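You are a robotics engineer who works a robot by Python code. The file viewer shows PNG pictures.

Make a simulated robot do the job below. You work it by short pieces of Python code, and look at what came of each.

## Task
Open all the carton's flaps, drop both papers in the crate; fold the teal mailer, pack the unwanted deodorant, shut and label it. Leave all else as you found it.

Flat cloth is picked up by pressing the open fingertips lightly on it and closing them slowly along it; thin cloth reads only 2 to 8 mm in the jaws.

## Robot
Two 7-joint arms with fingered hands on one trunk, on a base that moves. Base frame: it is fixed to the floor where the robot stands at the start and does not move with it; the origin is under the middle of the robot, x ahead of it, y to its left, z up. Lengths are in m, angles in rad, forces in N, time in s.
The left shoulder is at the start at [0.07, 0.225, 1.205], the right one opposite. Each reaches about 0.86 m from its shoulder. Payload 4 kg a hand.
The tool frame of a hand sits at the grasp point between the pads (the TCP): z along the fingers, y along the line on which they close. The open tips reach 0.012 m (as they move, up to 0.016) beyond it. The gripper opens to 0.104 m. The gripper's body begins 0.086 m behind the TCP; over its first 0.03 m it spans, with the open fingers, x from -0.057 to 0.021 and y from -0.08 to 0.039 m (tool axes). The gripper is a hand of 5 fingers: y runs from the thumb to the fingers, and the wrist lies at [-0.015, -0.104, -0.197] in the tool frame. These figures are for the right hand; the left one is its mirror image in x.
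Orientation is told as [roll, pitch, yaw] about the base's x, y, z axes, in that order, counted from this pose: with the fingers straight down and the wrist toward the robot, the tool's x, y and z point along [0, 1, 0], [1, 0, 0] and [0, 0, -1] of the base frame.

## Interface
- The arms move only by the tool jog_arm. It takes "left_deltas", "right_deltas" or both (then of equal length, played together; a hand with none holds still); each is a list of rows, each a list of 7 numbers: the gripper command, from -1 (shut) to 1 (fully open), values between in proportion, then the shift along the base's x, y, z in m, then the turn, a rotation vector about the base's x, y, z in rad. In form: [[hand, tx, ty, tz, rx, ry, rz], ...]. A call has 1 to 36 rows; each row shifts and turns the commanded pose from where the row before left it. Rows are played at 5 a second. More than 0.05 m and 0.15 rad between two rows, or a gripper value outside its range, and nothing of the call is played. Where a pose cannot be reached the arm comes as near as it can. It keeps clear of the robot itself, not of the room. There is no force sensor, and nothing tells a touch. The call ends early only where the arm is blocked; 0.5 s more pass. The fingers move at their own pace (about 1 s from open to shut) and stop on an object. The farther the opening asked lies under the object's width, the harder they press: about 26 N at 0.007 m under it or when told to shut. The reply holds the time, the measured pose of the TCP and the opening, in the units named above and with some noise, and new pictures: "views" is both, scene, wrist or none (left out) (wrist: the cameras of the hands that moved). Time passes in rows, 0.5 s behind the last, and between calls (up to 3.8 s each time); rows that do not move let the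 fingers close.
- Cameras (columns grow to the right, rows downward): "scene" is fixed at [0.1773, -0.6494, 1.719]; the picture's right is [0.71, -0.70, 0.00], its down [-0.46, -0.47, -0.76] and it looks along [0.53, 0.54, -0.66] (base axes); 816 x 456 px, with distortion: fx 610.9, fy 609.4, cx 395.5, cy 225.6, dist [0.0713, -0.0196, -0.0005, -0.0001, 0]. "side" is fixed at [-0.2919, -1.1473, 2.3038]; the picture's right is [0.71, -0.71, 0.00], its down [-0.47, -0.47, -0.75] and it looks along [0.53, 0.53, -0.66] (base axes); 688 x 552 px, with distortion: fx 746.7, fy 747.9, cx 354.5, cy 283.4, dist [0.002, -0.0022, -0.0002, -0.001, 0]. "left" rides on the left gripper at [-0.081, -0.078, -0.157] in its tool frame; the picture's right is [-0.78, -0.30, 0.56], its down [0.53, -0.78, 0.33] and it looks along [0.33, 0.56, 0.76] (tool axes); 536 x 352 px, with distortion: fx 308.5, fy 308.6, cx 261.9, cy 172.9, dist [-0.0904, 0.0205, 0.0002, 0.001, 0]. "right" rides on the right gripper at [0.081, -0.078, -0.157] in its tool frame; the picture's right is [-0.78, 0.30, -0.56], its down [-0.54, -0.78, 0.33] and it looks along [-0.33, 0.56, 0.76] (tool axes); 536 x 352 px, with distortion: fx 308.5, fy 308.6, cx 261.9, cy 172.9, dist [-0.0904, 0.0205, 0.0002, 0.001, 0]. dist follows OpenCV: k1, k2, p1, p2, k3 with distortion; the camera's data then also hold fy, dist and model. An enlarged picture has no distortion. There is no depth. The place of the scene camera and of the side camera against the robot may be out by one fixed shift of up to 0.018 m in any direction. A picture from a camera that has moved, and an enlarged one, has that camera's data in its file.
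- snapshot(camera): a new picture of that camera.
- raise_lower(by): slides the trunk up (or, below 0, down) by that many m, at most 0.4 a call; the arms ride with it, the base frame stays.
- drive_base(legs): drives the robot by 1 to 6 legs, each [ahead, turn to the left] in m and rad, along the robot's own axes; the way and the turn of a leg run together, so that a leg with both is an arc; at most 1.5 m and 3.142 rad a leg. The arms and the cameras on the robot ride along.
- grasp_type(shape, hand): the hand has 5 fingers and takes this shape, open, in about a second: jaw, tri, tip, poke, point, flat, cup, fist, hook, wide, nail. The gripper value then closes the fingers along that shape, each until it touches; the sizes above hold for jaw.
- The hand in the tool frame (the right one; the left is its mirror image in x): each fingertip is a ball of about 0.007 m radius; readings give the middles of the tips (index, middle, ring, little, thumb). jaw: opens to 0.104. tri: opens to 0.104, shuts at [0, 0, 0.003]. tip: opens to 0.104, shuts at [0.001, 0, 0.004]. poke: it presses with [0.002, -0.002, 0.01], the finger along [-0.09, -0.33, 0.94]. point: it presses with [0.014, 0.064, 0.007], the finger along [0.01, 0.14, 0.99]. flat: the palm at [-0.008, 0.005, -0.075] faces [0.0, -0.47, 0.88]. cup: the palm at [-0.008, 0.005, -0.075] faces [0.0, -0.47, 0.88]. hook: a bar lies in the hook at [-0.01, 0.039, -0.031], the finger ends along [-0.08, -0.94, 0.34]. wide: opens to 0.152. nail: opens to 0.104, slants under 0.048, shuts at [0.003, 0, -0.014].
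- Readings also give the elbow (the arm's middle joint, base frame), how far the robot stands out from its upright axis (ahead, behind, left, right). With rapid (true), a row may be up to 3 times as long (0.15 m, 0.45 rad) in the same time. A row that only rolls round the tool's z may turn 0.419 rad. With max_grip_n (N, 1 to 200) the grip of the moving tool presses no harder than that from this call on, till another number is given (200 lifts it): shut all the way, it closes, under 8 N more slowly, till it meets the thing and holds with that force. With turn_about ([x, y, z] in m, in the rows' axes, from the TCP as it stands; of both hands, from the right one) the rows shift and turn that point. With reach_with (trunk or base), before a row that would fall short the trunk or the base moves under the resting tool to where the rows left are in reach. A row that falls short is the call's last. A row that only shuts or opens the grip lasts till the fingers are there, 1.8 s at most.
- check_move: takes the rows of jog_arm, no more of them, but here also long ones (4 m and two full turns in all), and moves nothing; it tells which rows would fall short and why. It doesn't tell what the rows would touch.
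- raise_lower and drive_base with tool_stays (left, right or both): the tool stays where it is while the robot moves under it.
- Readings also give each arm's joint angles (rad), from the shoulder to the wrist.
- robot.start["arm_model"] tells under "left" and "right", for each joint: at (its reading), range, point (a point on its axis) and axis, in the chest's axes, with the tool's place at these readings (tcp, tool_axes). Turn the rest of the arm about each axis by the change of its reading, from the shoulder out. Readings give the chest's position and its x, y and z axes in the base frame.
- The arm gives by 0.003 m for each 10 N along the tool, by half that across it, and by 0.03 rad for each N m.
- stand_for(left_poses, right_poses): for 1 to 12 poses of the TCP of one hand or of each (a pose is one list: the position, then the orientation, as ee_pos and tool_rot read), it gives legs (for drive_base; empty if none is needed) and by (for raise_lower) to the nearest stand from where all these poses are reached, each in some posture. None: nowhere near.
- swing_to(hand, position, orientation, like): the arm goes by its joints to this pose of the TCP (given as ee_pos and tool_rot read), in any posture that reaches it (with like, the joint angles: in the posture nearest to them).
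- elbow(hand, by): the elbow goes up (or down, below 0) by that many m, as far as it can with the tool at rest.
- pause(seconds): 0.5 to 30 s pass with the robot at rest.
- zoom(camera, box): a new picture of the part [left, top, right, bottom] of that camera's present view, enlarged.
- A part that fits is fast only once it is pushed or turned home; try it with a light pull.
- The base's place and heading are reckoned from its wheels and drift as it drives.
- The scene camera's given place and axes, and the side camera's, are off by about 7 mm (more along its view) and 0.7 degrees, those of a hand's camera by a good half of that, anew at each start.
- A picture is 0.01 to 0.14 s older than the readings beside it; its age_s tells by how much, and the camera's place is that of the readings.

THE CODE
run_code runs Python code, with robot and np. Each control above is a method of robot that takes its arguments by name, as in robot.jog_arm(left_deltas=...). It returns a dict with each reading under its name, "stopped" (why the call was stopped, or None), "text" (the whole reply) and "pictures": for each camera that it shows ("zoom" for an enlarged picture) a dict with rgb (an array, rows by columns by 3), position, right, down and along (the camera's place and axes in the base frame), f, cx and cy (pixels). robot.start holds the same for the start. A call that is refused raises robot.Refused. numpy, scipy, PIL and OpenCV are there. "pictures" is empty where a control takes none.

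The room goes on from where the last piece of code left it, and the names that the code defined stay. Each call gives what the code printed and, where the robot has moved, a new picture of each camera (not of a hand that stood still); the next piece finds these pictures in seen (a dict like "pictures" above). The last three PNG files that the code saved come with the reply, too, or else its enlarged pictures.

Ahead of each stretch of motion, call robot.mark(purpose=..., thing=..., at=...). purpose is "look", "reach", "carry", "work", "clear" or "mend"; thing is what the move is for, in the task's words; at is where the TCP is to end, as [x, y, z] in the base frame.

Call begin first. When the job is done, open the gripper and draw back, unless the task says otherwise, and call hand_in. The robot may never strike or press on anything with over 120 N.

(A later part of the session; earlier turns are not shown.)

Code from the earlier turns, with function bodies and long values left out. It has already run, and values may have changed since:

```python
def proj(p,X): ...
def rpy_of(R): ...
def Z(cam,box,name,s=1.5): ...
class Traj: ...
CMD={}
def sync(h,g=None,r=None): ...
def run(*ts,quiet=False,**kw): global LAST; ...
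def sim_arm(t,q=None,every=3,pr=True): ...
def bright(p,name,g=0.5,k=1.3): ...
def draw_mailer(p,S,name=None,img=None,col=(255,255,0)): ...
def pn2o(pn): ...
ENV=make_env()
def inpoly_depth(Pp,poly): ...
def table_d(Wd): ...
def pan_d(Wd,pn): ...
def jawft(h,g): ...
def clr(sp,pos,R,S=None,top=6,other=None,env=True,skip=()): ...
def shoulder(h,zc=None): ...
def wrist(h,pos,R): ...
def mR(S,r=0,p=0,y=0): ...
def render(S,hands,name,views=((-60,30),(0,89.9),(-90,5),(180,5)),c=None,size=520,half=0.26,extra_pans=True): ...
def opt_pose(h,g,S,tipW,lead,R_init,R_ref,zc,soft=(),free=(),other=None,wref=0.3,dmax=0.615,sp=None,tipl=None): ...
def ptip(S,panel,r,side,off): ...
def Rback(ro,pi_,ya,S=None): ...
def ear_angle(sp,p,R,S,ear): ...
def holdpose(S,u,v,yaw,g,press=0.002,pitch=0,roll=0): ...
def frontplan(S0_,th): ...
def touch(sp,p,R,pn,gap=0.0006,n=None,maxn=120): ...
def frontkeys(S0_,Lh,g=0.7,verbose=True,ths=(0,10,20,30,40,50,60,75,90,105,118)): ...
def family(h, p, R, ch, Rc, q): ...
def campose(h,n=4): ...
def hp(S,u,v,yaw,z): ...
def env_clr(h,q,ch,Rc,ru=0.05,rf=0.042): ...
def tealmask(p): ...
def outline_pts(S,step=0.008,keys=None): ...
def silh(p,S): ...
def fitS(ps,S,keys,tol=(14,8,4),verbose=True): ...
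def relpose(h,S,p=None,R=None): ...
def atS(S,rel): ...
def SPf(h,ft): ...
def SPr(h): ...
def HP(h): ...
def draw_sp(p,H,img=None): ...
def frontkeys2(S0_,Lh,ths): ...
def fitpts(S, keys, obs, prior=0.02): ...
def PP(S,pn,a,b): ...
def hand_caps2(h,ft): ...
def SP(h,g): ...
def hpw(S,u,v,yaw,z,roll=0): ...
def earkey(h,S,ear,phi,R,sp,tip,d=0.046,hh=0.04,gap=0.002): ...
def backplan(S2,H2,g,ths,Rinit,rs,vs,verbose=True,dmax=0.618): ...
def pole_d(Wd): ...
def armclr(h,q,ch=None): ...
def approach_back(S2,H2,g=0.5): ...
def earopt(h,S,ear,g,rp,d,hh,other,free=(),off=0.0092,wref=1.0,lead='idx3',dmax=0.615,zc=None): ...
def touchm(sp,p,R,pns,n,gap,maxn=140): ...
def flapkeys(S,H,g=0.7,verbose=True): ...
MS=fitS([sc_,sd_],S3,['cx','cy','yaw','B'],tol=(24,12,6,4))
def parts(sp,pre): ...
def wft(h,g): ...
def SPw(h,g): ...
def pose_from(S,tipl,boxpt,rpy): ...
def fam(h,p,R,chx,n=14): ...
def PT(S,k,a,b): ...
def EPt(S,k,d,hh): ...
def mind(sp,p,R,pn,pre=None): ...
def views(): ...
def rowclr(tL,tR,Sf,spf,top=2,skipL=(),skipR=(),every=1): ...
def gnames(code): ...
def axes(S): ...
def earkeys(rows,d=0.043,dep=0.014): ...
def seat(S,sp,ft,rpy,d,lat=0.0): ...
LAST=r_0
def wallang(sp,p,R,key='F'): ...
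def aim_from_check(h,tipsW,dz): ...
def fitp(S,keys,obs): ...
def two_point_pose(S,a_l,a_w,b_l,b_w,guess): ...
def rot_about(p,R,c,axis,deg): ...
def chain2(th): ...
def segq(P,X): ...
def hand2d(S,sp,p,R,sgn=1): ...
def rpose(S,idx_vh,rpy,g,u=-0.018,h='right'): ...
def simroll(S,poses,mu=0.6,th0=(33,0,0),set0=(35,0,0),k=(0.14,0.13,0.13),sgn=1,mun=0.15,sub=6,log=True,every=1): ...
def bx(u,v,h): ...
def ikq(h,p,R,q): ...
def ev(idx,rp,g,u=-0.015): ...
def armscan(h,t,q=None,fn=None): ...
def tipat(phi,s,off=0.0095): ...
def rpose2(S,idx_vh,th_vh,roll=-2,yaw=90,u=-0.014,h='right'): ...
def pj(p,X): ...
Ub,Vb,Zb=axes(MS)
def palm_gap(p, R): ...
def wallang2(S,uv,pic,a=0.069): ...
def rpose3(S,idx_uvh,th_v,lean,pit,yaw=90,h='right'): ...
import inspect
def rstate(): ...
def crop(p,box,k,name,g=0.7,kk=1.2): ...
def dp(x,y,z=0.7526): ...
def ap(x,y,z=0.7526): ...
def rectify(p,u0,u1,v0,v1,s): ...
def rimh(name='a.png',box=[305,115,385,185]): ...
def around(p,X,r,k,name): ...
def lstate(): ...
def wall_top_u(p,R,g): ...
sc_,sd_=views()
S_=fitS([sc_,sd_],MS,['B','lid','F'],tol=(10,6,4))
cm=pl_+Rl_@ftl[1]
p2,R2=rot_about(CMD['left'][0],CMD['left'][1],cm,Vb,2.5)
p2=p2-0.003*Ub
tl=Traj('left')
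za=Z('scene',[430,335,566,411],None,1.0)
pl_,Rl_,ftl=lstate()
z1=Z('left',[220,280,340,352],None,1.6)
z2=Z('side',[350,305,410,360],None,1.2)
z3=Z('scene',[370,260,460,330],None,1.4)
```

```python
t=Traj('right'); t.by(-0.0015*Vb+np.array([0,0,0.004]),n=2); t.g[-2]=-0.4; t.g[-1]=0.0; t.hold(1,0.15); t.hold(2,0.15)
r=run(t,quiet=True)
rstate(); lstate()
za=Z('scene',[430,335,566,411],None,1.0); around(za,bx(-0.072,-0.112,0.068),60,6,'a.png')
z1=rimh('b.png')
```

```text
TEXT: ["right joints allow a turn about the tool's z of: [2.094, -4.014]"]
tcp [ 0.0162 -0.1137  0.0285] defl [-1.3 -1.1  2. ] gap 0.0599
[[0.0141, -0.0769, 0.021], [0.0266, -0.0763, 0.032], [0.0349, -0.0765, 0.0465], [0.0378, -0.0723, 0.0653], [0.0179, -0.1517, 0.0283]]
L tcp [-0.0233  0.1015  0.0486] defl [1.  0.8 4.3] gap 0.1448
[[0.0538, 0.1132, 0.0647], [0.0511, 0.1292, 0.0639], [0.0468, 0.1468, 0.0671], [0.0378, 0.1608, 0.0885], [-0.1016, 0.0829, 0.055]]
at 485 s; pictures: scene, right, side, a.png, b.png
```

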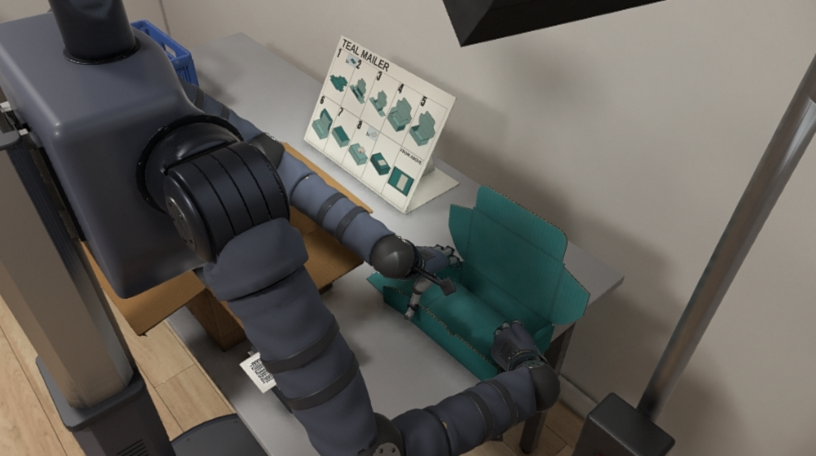

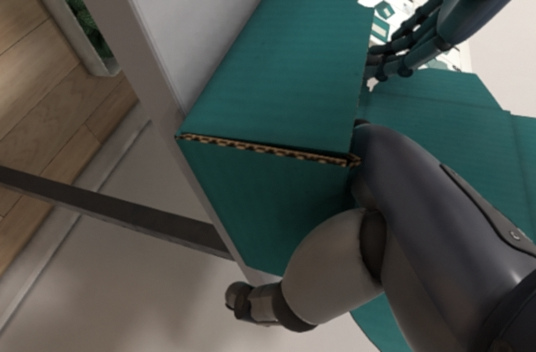

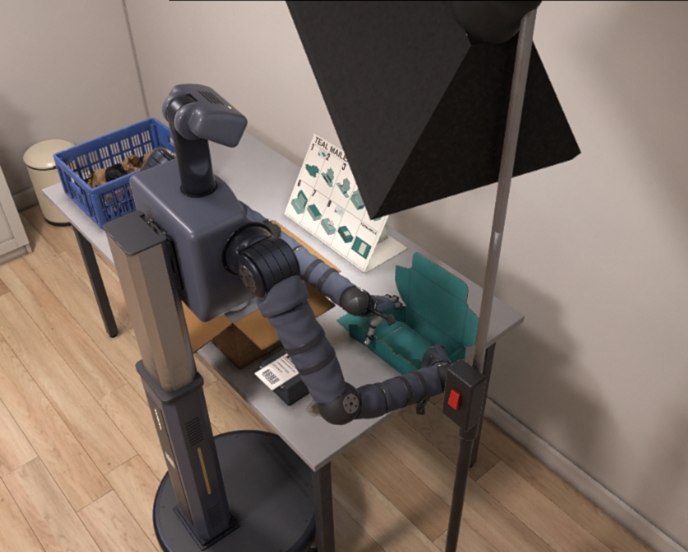

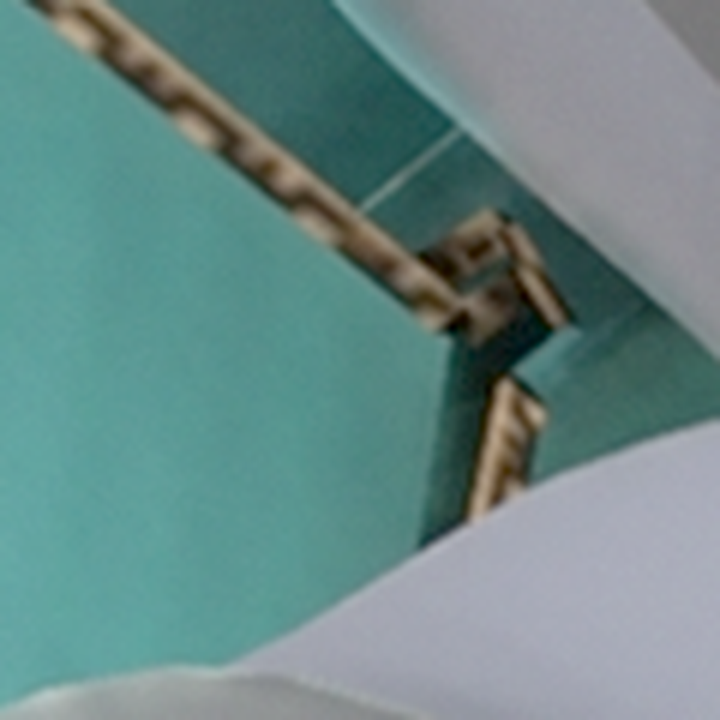

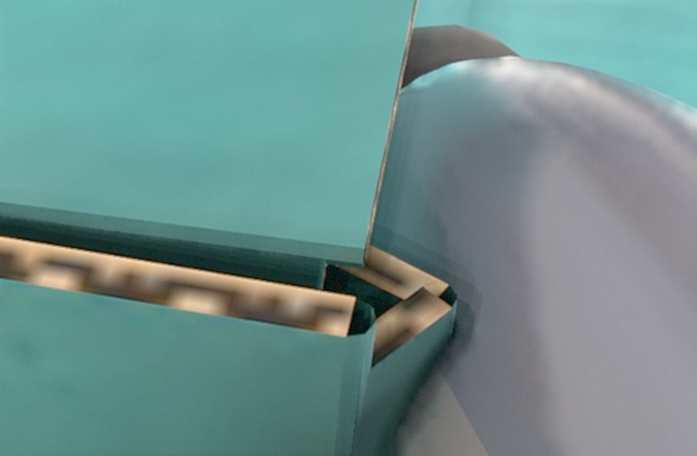

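```python
t=Traj('right'); t.by(0.0012*Vb+np.array([0,0,-0.007]),n=4)
for i,g in zip((1,2,3,4),(-0.15,-0.42,-0.62,-0.77)): t.g[i]=g
t.hold(1,-0.77); t.by([0,0,-0.012],n=4); t.hold(1)
robot.mark(purpose='work',thing='teal mailer: right tabs pressed home',at=[float(x) for x in t.p[-1]])
r=run(t,quiet=True,max_grip_n=16)
rstate(); lstate(); print(LAST['right_tool_rot'])
za=Z('scene',[430,335,566,411],None,1.0); around(za,bx(-0.072,-0.112,0.068),60,6,'a.png')
z1=rimh('b.png')
print([l for l in LAST['text'].split('\n') if 'click' in l.lower() or 'hear' in l.lower()])
```

```text
TEXT: ["right joints allow a turn about the tool's z of: [2.094, -4.014]"]
tcp [ 0.0153 -0.1155  0.0184] defl [-2.4 -4.  10.9] gap 0.0212
[[0.013, -0.0987, 0.0114], [0.0253, -0.0996, 0.024], [0.0357, -0.0983, 0.0378], [0.0366, -0.0943, 0.0566], [0.0166, -0.1234, 0.0185]]
L tcp [-0.025   0.1025  0.049 ] defl [-0.7  1.9  4.7] gap 0.1448
[[0.0521, 0.1138, 0.0651], [0.0495, 0.1298, 0.0642], [0.0461, 0.1461, 0.069], [0.0363, 0.1615, 0.0889], [-0.1037, 0.0845, 0.0535]]
[-0.788, 0.047, 1.485]
[]
at 488 s; pictures: scene, right, side, a.png, b.png
```

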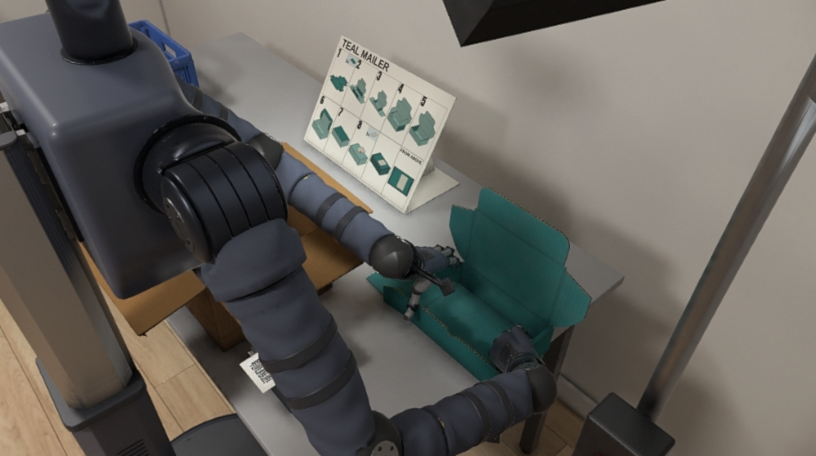

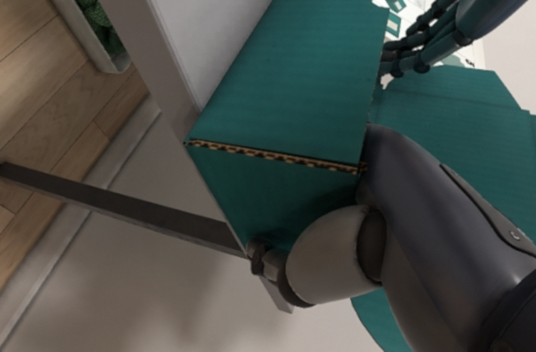

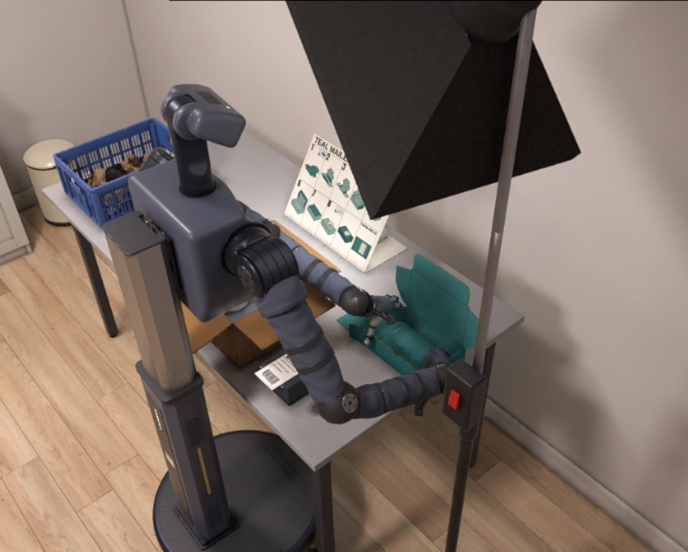

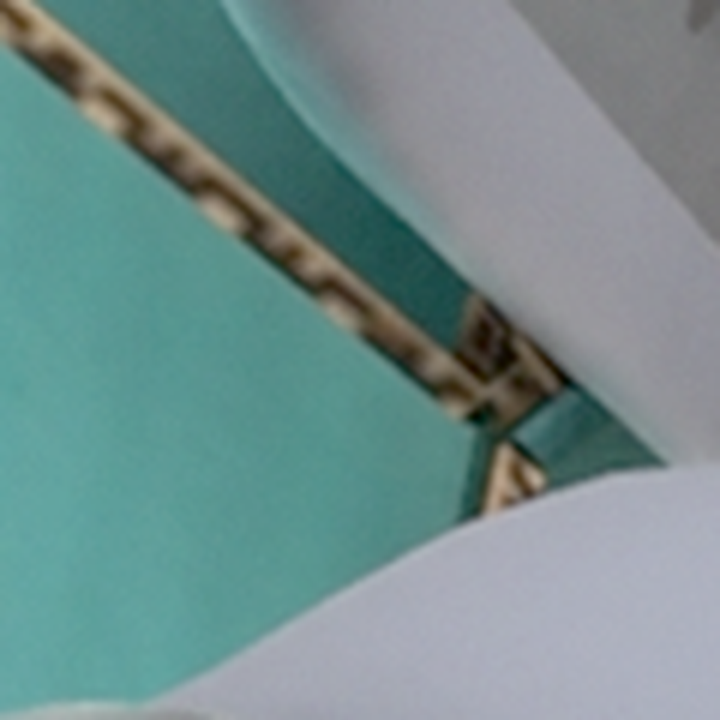

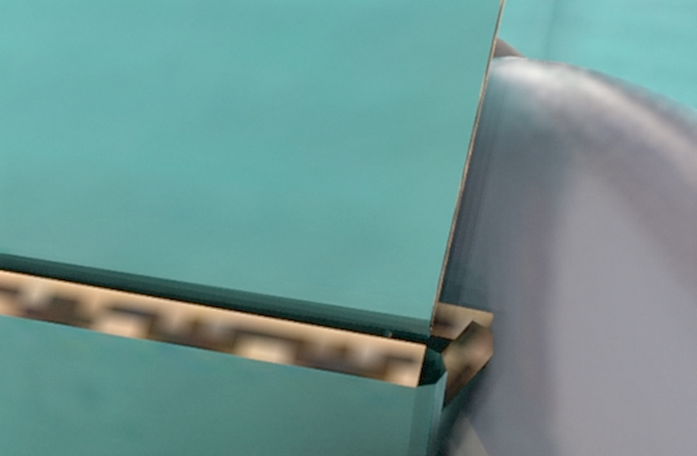

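```python
print(LAST['right_fingertips'])
t=Traj('right'); t.hold(4,-0.85)
r=run(t,quiet=True,max_grip_n=30)
rstate(); print(LAST['right_tool_rot'],LAST['right_fingertips'])
z1=rimh('b.png',[305,125,385,195])
print([l for l in LAST['text'].split('\n') if 'click' in l.lower() or 'hear' in l.lower()])
```

```text
[[0.0063, 0.017, 0.0024], [-0.0113, 0.0158, 0.0023], [-0.0284, 0.0167, -0.0001], [-0.0424, 0.0199, -0.0129], [-0.0008, -0.0079, 0.0012]]
TEXT: ["right joints allow a turn about the tool's z of: [2.094, -4.014]"]
tcp [ 0.0156 -0.116   0.0183] defl [-2.2 -4.5 10.8] gap 0.0151
[[0.0128, -0.1042, 0.0131], [0.0258, -0.1031, 0.0236], [0.0336, -0.1029, 0.0374], [0.0375, -0.0966, 0.0553], [0.0172, -0.1237, 0.0194]]
[-0.785, 0.051, 1.482] [[0.0054, 0.012, 0.0011], [-0.0112, 0.0129, 0.0028], [-0.0265, 0.0125, -0.0015], [-0.042, 0.018, -0.0117], [-0.0018, -0.0077, 0.0008]]
[]
at 489 s; pictures: scene, right, side, b.png
```

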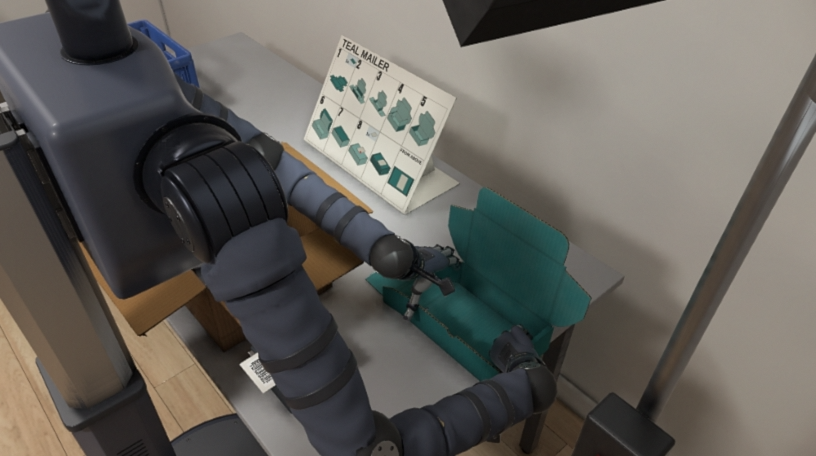

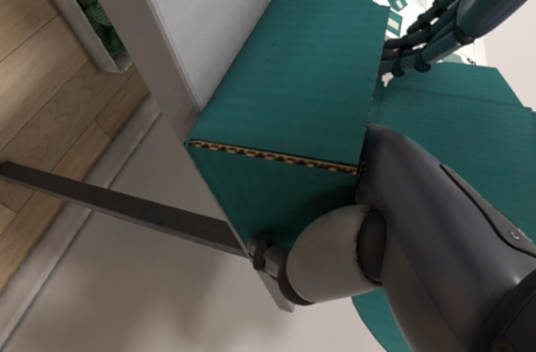

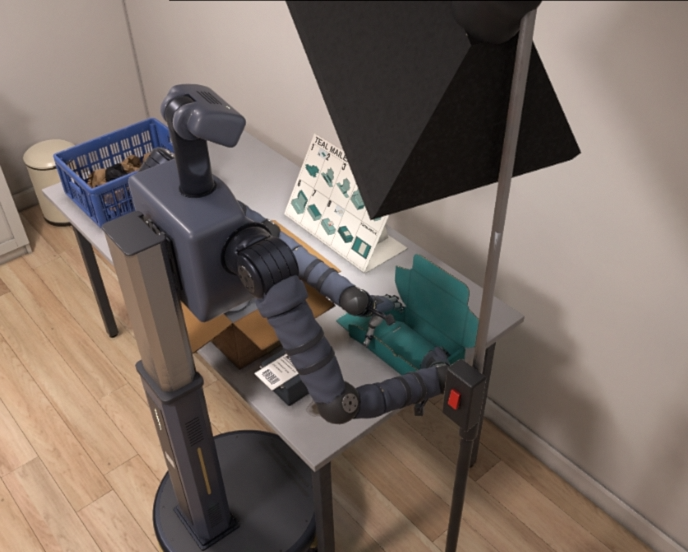

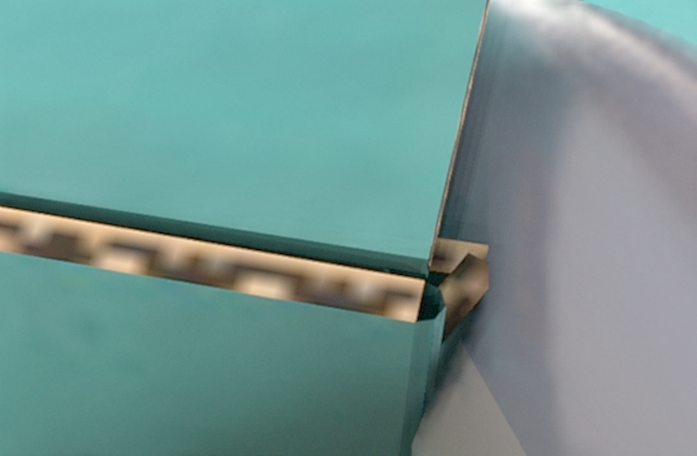

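```python
t=Traj('right'); t.by(-0.0035*Vb+np.array([0,0,-0.003]),n=2); t.g[-2]=-0.62; t.g[-1]=-0.62; t.hold(3,-0.62)
r=run(t,quiet=True,max_grip_n=30)
rstate(); print(LAST['right_tool_rot'],LAST['right_fingertips'])
z1=rimh('b.png',[305,125,385,195])
print([l for l in LAST['text'].split('\n') if 'click' in l.lower() or 'hear' in l.lower()])
```

```text
TEXT: ["right joints allow a turn about the tool's z of: [2.094, -4.014]"]
tcp [ 0.0174 -0.113   0.0149] defl [ 0.1  1.9 10.4] gap 0.0205
[[0.0144, -0.1002, 0.0109], [0.0278, -0.0987, 0.0193], [0.0357, -0.0982, 0.0341], [0.038, -0.0916, 0.0521], [0.0197, -0.1239, 0.0164]]
[-0.78, 0.041, 1.492] [[0.0047, 0.0129, 0.0003], [-0.0108, 0.0142, 0.0036], [-0.0268, 0.0142, -0.0013], [-0.0412, 0.0201, -0.0128], [-0.0025, -0.011, 0.001]]
[]
at 490 s; pictures: scene, right, side, b.png
```

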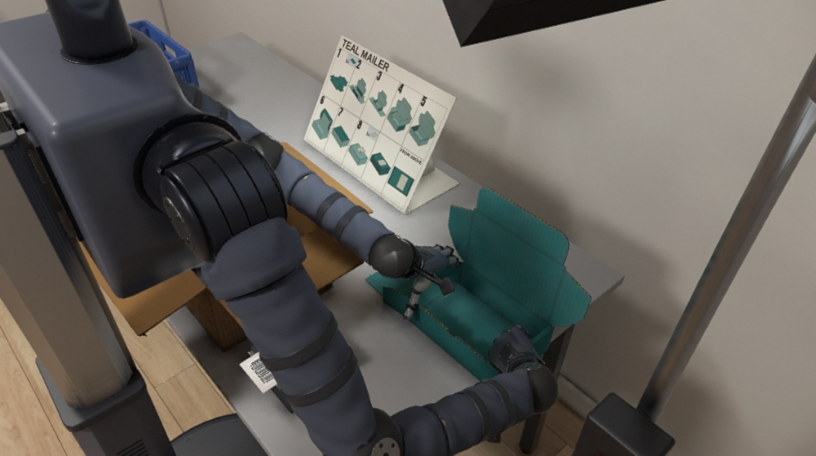

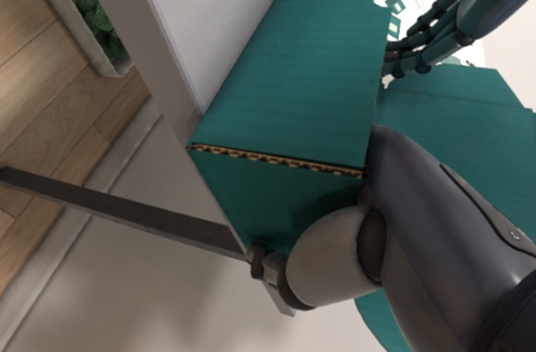

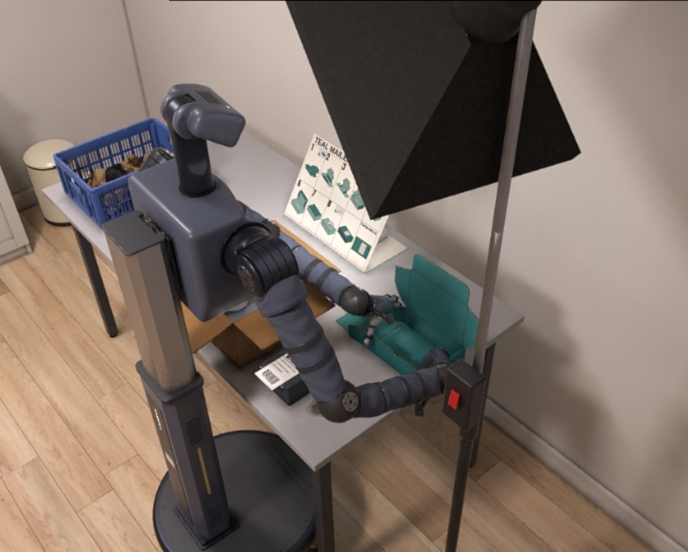

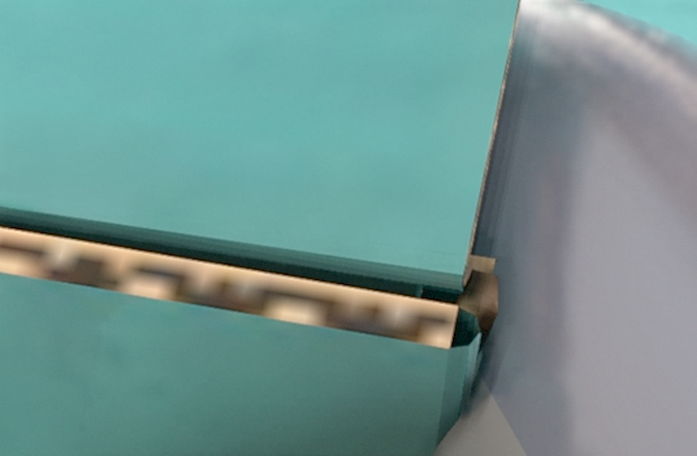

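```python
zb=Z('scene',[470,290,606,366],None,1.0); o2=around(zb,bx(0.072,-0.112,0.068),60,7,'a.png')
for tl_ in (0,13,22):
    a_=proj(zb,bx(0.0714,-0.1155,0.0695))[0]; b_2=proj(zb,bx(0.0714,-0.1155+0.0064*np.cos(np.radians(tl_)),0.0695+0.0064*np.sin(np.radians(tl_))))[0]
    d=(b_2-a_)*7; print(tl_,np.round(d,1),round(np.degrees(np.arctan2(-d[1],-d[0])),1))
z1=Z('right',[335,150,385,190],None,1.8); bright(z1,'b.png',0.5,1.5)
```

```text
0 [-112.9  -87.9] 37.9
13 [-104.3 -106.2] 45.5
22 [ -95.2 -115.7] 50.6
at 490 s; pictures: a.png, b.png
```

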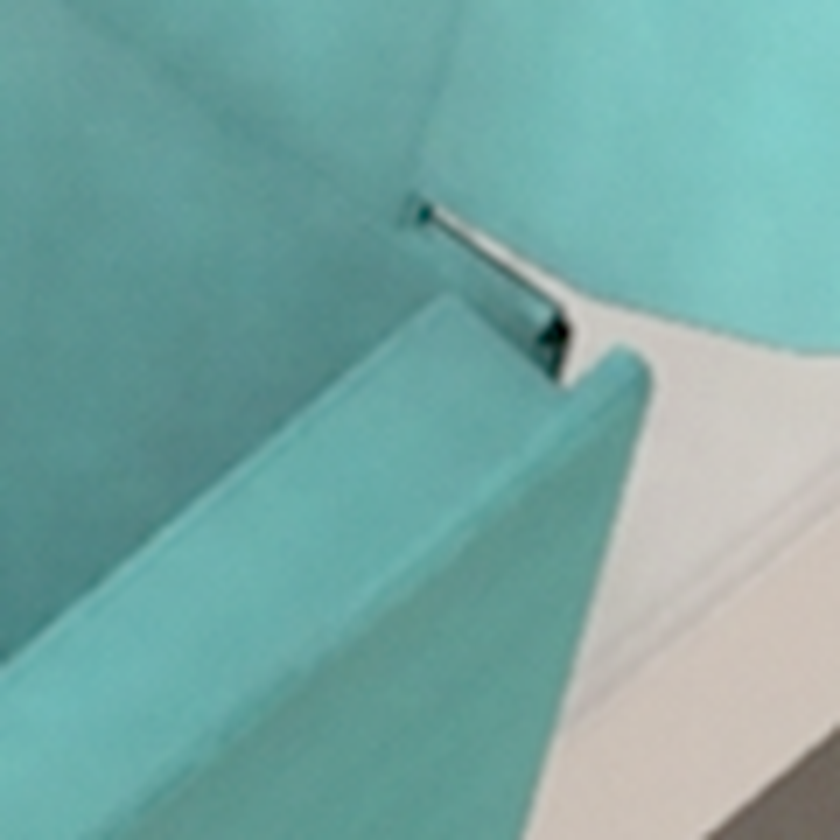

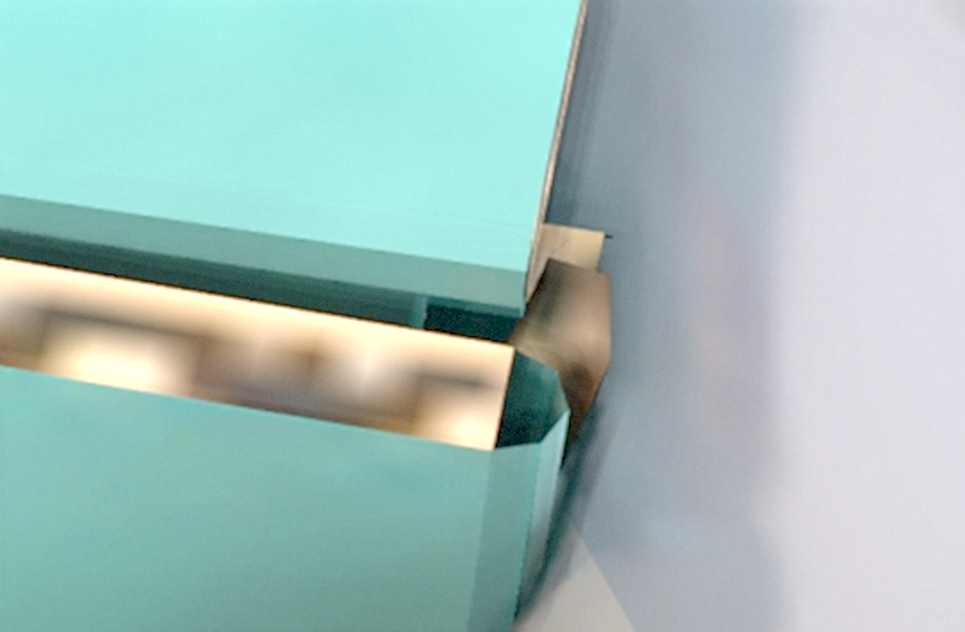

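```python
cp=bx(-0.062,-0.109,0.07)
p2,R2=rot_about(CMD['right'][0],CMD['right'][1],cp,Vb,-3.0); print(np.round(np.degrees(rpy_of(R2)),1),np.round(p2-CMD['right'][0],4))
t=Traj('right'); t.to(p2+np.array([0,0,-0.004]),R2,-0.45,n=3); t.g[1]=-0.45; t.g[2]=-0.45; t.hold(2,-0.45)
r=run(t,quiet=True,max_grip_n=30)
rstate(); print(LAST['right_tool_rot'],LAST['right_fingertips'])
zb=Z('scene',[470,290,606,366],None,1.0); o2=around(zb,bx(0.072,-0.112,0.068),60,7,'a.png')
z1=Z('right',[335,150,385,190],None,1.8); bright(z1,'b.png',0.5,1.5)
print([l for l in LAST['text'].split('\n') if 'click' in l.lower() or 'hear' in l.lower()])
```

```text
[-49.    2.   86.3] [ 0.0033 -0.0002  0.0042]
TEXT: ["right joints allow a turn about the tool's z of: [2.094, -4.014]"]
tcp [ 0.0191 -0.1135  0.0188] defl [-1.5  1.4 14.1] gap 0.0325
[[0.0191, -0.0853, 0.0098], [0.0302, -0.0927, 0.0234], [0.0384, -0.0915, 0.0385], [0.0391, -0.0879, 0.0569], [0.0209, -0.1354, 0.0185]]
[-0.827, 0.04, 1.489] [[0.0062, 0.0286, 0.0049], [-0.0112, 0.0209, 0.0042], [-0.0279, 0.0216, 0.0], [-0.042, 0.0245, -0.0121], [-0.0006, -0.0218, 0.0024]]
[]
at 492 s; pictures: scene, right, side, a.png, b.png
```

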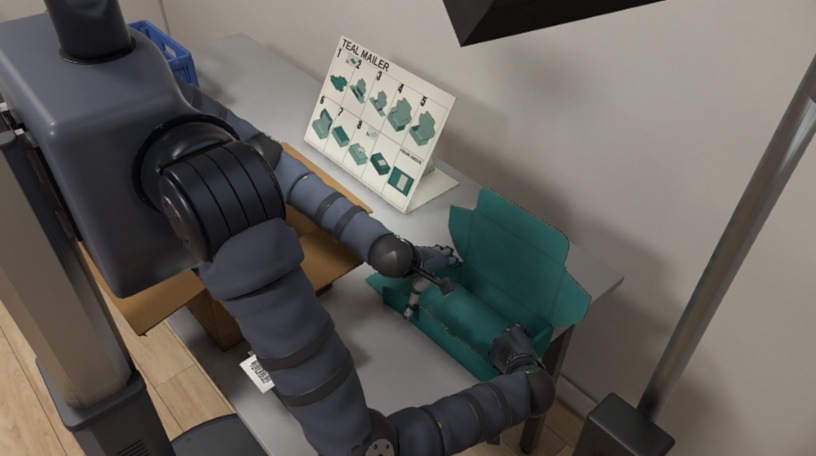

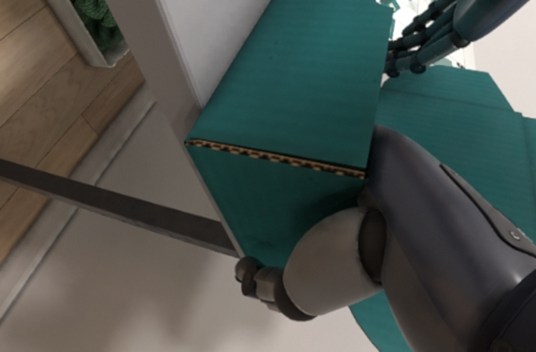

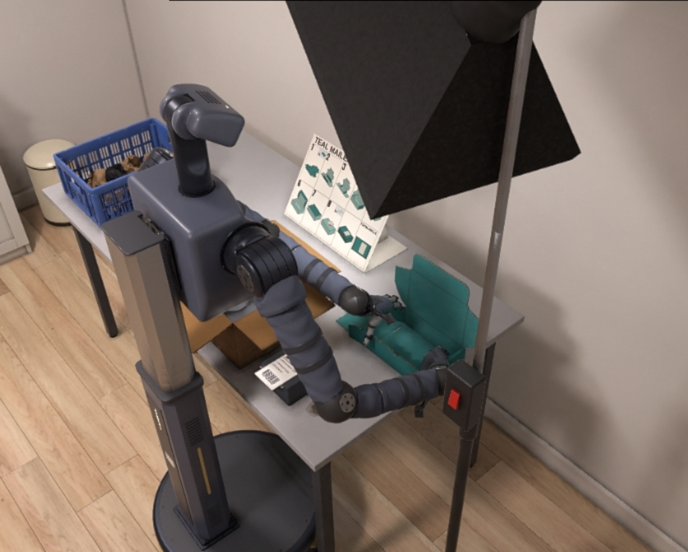

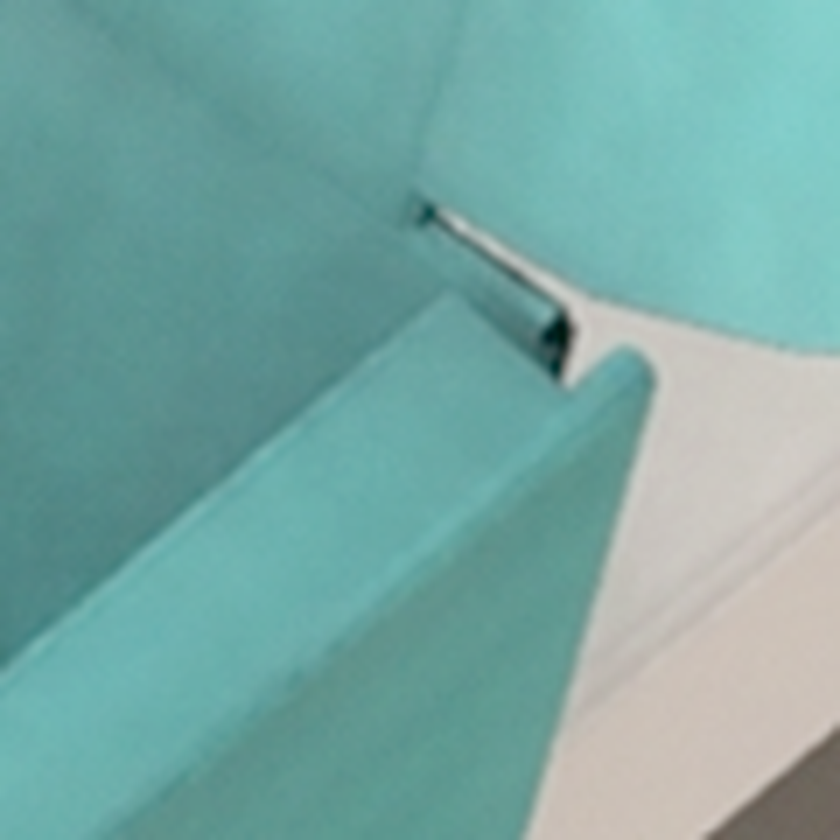

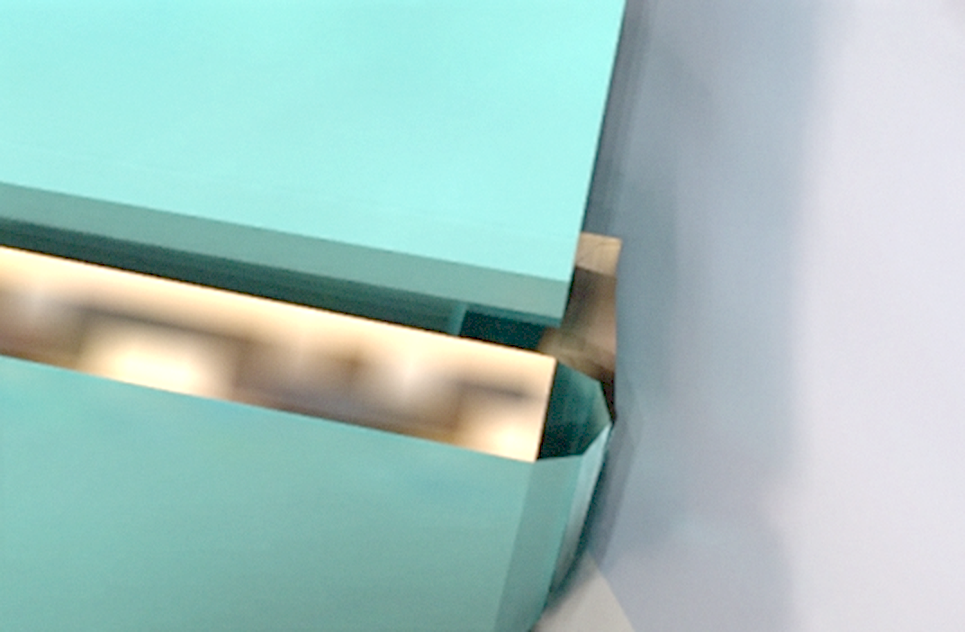

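```python
t=Traj('right'); t.by(np.array([0,0,0.026])+0.002*Vb,n=5)
for i,g in zip((1,2,3,4,5),(-0.45,-0.45,-0.4,-0.3,-0.2)): t.g[i]=g
robot.mark(purpose='clear',thing='teal mailer: right side wall',at=[float(x) for x in t.p[-1]])
r=run(t,quiet=True)
rstate(); lstate()
zb=Z('scene',[470,290,606,366],None,1.0); o2=around(zb,bx(0.072,-0.112,0.068),60,7,'a.png')
z1=Z('right',[310,140,380,190],None,1.8); bright(z1,'b.png',0.5,1.5)
```

```text
TEXT: ["right joints allow a turn about the tool's z of: [2.094, -4.014]"]
tcp [ 0.0197 -0.1134  0.0321] defl [-1.1 -0.5  1.4] gap 0.0411
[[0.0186, -0.0854, 0.0234], [0.03, -0.0848, 0.0371], [0.0382, -0.0838, 0.0524], [0.039, -0.0815, 0.0715], [0.0221, -0.1428, 0.031]]
L tcp [-0.024   0.1024  0.0485] defl [0.3 1.7 4.2] gap 0.1442
[[0.0531, 0.1143, 0.0644], [0.0503, 0.1303, 0.0636], [0.045, 0.147, 0.0688], [0.0369, 0.1619, 0.0883], [-0.1025, 0.0836, 0.0531]]
at 494 s; pictures: scene, right, side, a.png, b.png
```

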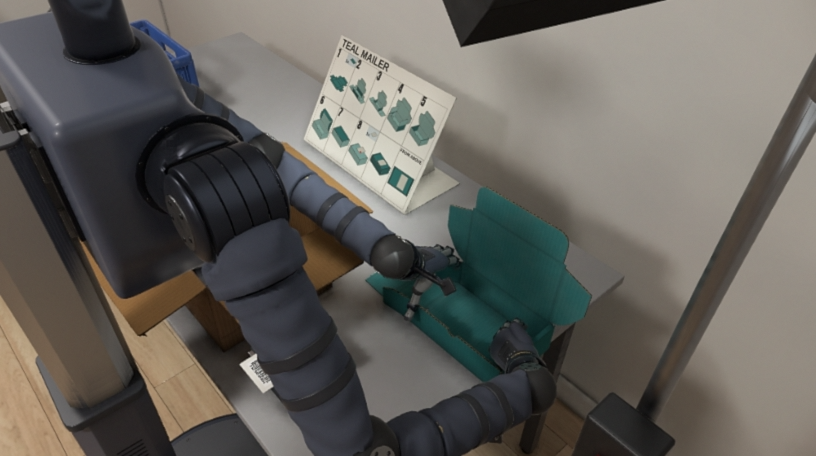

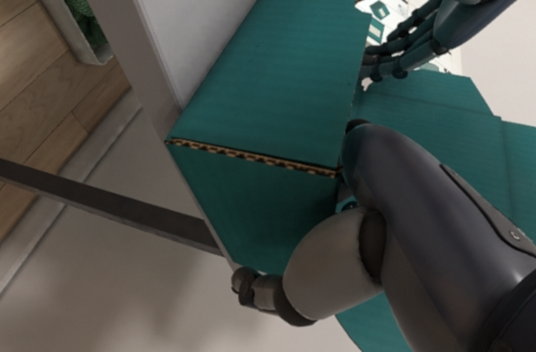

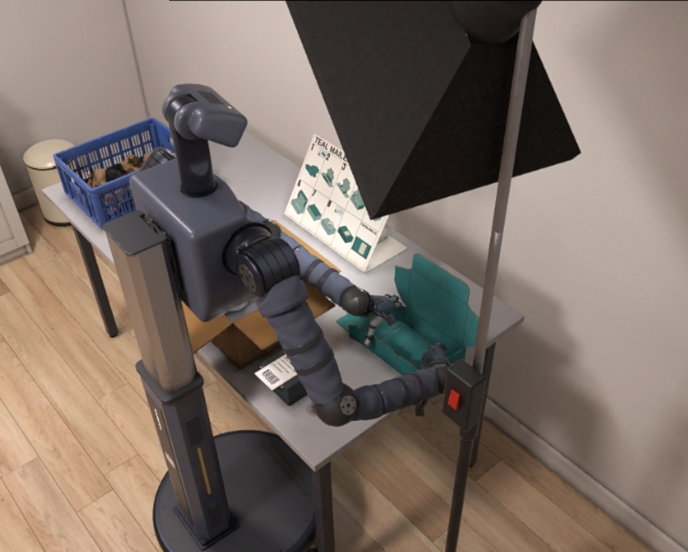

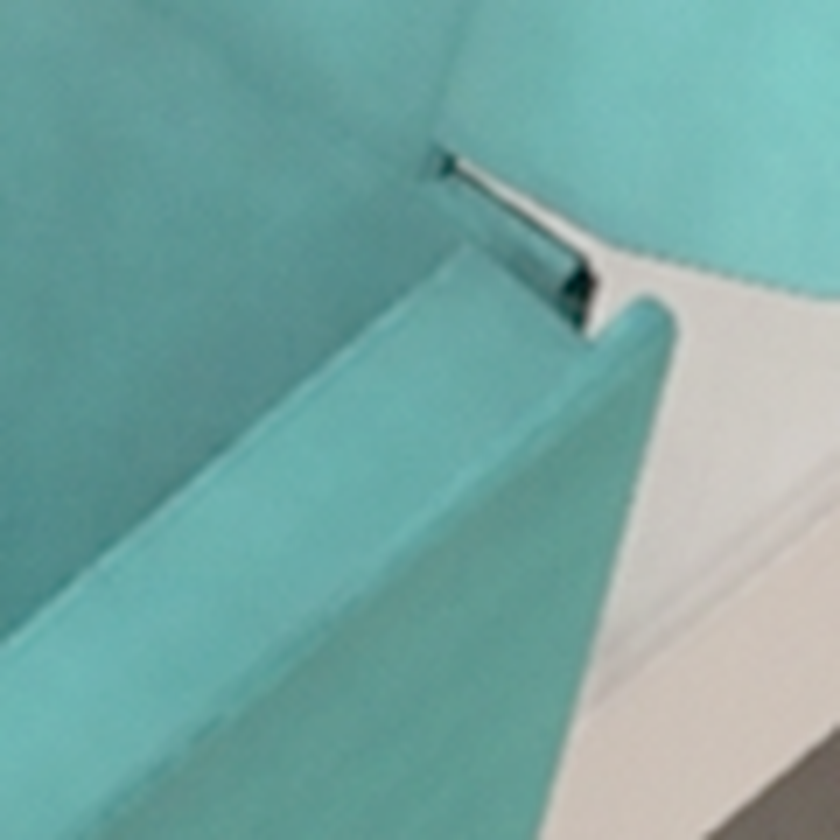

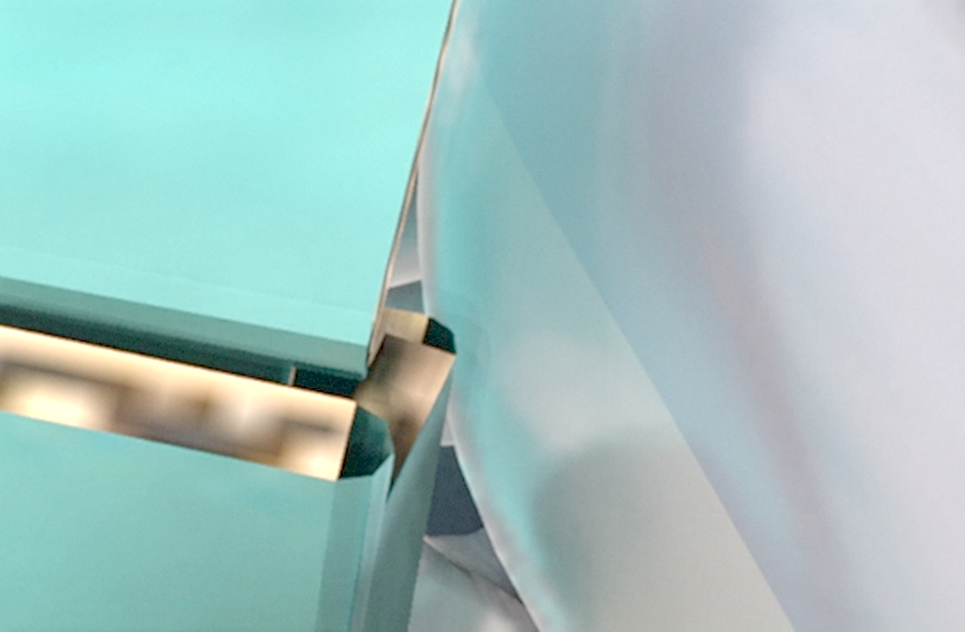

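```python
sc_,sd_=views()
S_=dict(MS); S_.update(F=88,B=87.5)
S_=fitS([sc_,sd_],S_,['cx','cy','yaw','B','lid'],tol=(10,6,4)); print({k:round(S_[k],4) for k in ('cx','cy','yaw','B','lid','F')})
draw_mailer(sc_,S_,'a.png'); draw_mailer(sd_,S_,'b.png')
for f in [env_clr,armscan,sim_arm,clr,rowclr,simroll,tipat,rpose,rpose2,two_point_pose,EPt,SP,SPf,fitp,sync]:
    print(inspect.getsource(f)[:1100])
print(ENV)
```

```text
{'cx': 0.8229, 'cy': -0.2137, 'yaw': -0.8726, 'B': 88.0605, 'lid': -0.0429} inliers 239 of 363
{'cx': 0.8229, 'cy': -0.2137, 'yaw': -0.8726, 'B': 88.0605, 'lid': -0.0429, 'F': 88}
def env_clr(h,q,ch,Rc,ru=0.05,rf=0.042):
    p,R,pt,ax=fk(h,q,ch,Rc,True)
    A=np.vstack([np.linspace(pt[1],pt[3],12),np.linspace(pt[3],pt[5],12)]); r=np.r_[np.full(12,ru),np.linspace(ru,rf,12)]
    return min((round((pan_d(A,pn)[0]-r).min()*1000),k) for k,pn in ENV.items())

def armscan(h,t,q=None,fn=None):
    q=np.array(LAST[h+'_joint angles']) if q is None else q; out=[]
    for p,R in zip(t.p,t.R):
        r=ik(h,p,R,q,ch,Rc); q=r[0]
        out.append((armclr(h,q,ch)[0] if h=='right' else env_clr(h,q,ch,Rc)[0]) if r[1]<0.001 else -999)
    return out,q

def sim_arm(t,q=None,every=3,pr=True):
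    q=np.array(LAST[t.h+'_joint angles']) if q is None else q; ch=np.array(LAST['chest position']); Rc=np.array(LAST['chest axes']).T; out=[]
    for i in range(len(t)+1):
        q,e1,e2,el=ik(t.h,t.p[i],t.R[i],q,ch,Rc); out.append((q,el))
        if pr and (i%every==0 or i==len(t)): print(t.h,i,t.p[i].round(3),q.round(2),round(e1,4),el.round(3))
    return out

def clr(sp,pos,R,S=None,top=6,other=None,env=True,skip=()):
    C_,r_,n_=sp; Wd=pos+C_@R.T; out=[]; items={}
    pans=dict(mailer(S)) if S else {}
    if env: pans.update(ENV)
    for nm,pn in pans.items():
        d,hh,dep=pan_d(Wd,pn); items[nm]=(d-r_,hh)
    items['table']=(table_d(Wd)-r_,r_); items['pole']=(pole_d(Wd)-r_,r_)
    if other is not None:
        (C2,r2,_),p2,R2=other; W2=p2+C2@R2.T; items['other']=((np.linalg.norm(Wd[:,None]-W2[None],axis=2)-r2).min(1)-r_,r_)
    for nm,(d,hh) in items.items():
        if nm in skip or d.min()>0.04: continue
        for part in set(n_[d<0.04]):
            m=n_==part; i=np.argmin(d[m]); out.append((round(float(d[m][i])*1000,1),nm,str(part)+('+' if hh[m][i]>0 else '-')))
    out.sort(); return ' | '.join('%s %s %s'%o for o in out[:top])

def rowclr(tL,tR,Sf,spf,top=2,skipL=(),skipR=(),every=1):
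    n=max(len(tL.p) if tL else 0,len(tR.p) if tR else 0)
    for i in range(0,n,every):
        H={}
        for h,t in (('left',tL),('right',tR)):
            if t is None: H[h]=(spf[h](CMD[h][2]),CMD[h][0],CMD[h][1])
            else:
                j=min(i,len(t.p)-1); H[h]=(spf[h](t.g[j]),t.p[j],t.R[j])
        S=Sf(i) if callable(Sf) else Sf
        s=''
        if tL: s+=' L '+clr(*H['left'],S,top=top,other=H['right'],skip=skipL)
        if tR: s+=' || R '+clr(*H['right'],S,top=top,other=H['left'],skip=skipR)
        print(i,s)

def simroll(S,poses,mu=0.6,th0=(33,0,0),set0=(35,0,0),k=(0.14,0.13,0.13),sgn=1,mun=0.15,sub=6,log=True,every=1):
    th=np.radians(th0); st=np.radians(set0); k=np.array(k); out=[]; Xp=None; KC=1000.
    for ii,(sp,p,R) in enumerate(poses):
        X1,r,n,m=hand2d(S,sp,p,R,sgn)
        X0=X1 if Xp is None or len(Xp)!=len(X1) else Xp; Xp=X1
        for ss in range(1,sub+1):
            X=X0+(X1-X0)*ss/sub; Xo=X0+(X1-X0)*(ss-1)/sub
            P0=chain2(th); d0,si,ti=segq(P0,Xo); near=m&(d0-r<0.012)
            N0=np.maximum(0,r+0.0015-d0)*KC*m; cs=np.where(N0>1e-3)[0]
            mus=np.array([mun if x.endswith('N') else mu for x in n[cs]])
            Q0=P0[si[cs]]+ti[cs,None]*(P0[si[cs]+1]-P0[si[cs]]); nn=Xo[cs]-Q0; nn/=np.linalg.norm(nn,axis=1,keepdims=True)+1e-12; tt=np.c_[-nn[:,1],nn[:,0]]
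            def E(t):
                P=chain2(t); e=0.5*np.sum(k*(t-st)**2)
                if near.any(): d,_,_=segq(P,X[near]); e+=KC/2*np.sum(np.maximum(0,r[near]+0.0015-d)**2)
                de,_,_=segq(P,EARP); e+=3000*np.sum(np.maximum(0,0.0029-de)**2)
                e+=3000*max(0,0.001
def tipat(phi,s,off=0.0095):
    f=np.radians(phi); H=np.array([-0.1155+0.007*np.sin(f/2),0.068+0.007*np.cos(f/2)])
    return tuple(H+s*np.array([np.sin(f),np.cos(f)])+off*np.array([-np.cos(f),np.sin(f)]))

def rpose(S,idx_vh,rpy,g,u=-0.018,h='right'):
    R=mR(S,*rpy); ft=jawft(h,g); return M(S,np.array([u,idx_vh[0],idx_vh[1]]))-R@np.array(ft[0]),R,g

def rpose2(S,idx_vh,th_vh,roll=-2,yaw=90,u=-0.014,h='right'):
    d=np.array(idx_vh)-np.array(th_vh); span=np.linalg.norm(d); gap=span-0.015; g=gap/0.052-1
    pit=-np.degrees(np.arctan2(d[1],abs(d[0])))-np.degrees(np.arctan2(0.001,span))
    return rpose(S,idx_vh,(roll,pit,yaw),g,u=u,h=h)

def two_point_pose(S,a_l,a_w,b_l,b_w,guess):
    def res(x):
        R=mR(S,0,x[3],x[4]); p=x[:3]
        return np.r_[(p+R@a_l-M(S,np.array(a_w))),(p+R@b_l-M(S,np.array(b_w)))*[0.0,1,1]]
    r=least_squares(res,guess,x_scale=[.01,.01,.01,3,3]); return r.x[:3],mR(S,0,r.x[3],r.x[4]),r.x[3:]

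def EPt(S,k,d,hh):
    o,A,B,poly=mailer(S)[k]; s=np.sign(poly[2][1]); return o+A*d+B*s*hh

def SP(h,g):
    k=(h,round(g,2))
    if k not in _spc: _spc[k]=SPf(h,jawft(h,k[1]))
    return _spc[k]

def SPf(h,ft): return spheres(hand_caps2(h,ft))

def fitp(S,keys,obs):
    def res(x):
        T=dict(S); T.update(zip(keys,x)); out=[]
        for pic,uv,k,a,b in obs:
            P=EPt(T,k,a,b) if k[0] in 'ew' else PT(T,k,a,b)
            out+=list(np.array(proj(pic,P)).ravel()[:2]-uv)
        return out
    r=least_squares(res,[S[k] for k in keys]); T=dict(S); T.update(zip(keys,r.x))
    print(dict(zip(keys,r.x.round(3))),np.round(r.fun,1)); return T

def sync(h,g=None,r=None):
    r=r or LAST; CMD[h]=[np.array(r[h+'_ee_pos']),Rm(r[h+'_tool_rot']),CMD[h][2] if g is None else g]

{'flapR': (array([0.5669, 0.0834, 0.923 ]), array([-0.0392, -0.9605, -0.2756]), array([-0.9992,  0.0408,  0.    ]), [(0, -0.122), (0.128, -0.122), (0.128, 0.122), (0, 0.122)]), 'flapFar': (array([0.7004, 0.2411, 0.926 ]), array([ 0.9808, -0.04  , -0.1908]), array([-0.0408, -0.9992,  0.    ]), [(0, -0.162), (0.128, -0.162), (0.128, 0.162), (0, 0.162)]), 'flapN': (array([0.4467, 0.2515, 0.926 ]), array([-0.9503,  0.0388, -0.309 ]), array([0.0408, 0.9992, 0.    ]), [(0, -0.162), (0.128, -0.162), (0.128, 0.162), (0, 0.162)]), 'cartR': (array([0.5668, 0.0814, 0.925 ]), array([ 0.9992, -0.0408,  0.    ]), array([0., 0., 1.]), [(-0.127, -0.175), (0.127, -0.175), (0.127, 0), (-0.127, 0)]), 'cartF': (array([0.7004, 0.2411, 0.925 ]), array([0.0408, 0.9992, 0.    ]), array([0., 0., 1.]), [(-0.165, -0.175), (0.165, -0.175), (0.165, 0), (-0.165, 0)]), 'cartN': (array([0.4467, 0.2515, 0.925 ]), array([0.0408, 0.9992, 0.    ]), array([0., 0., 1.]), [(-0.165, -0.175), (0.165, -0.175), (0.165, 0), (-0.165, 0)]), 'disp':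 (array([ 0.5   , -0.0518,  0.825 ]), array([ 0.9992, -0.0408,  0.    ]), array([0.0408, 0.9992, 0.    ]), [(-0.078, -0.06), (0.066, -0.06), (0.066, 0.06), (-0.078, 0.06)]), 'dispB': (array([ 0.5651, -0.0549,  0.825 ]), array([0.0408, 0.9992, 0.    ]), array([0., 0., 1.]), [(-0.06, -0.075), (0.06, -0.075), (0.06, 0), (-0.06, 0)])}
at 494 s; pictures: a.png, b.png
```

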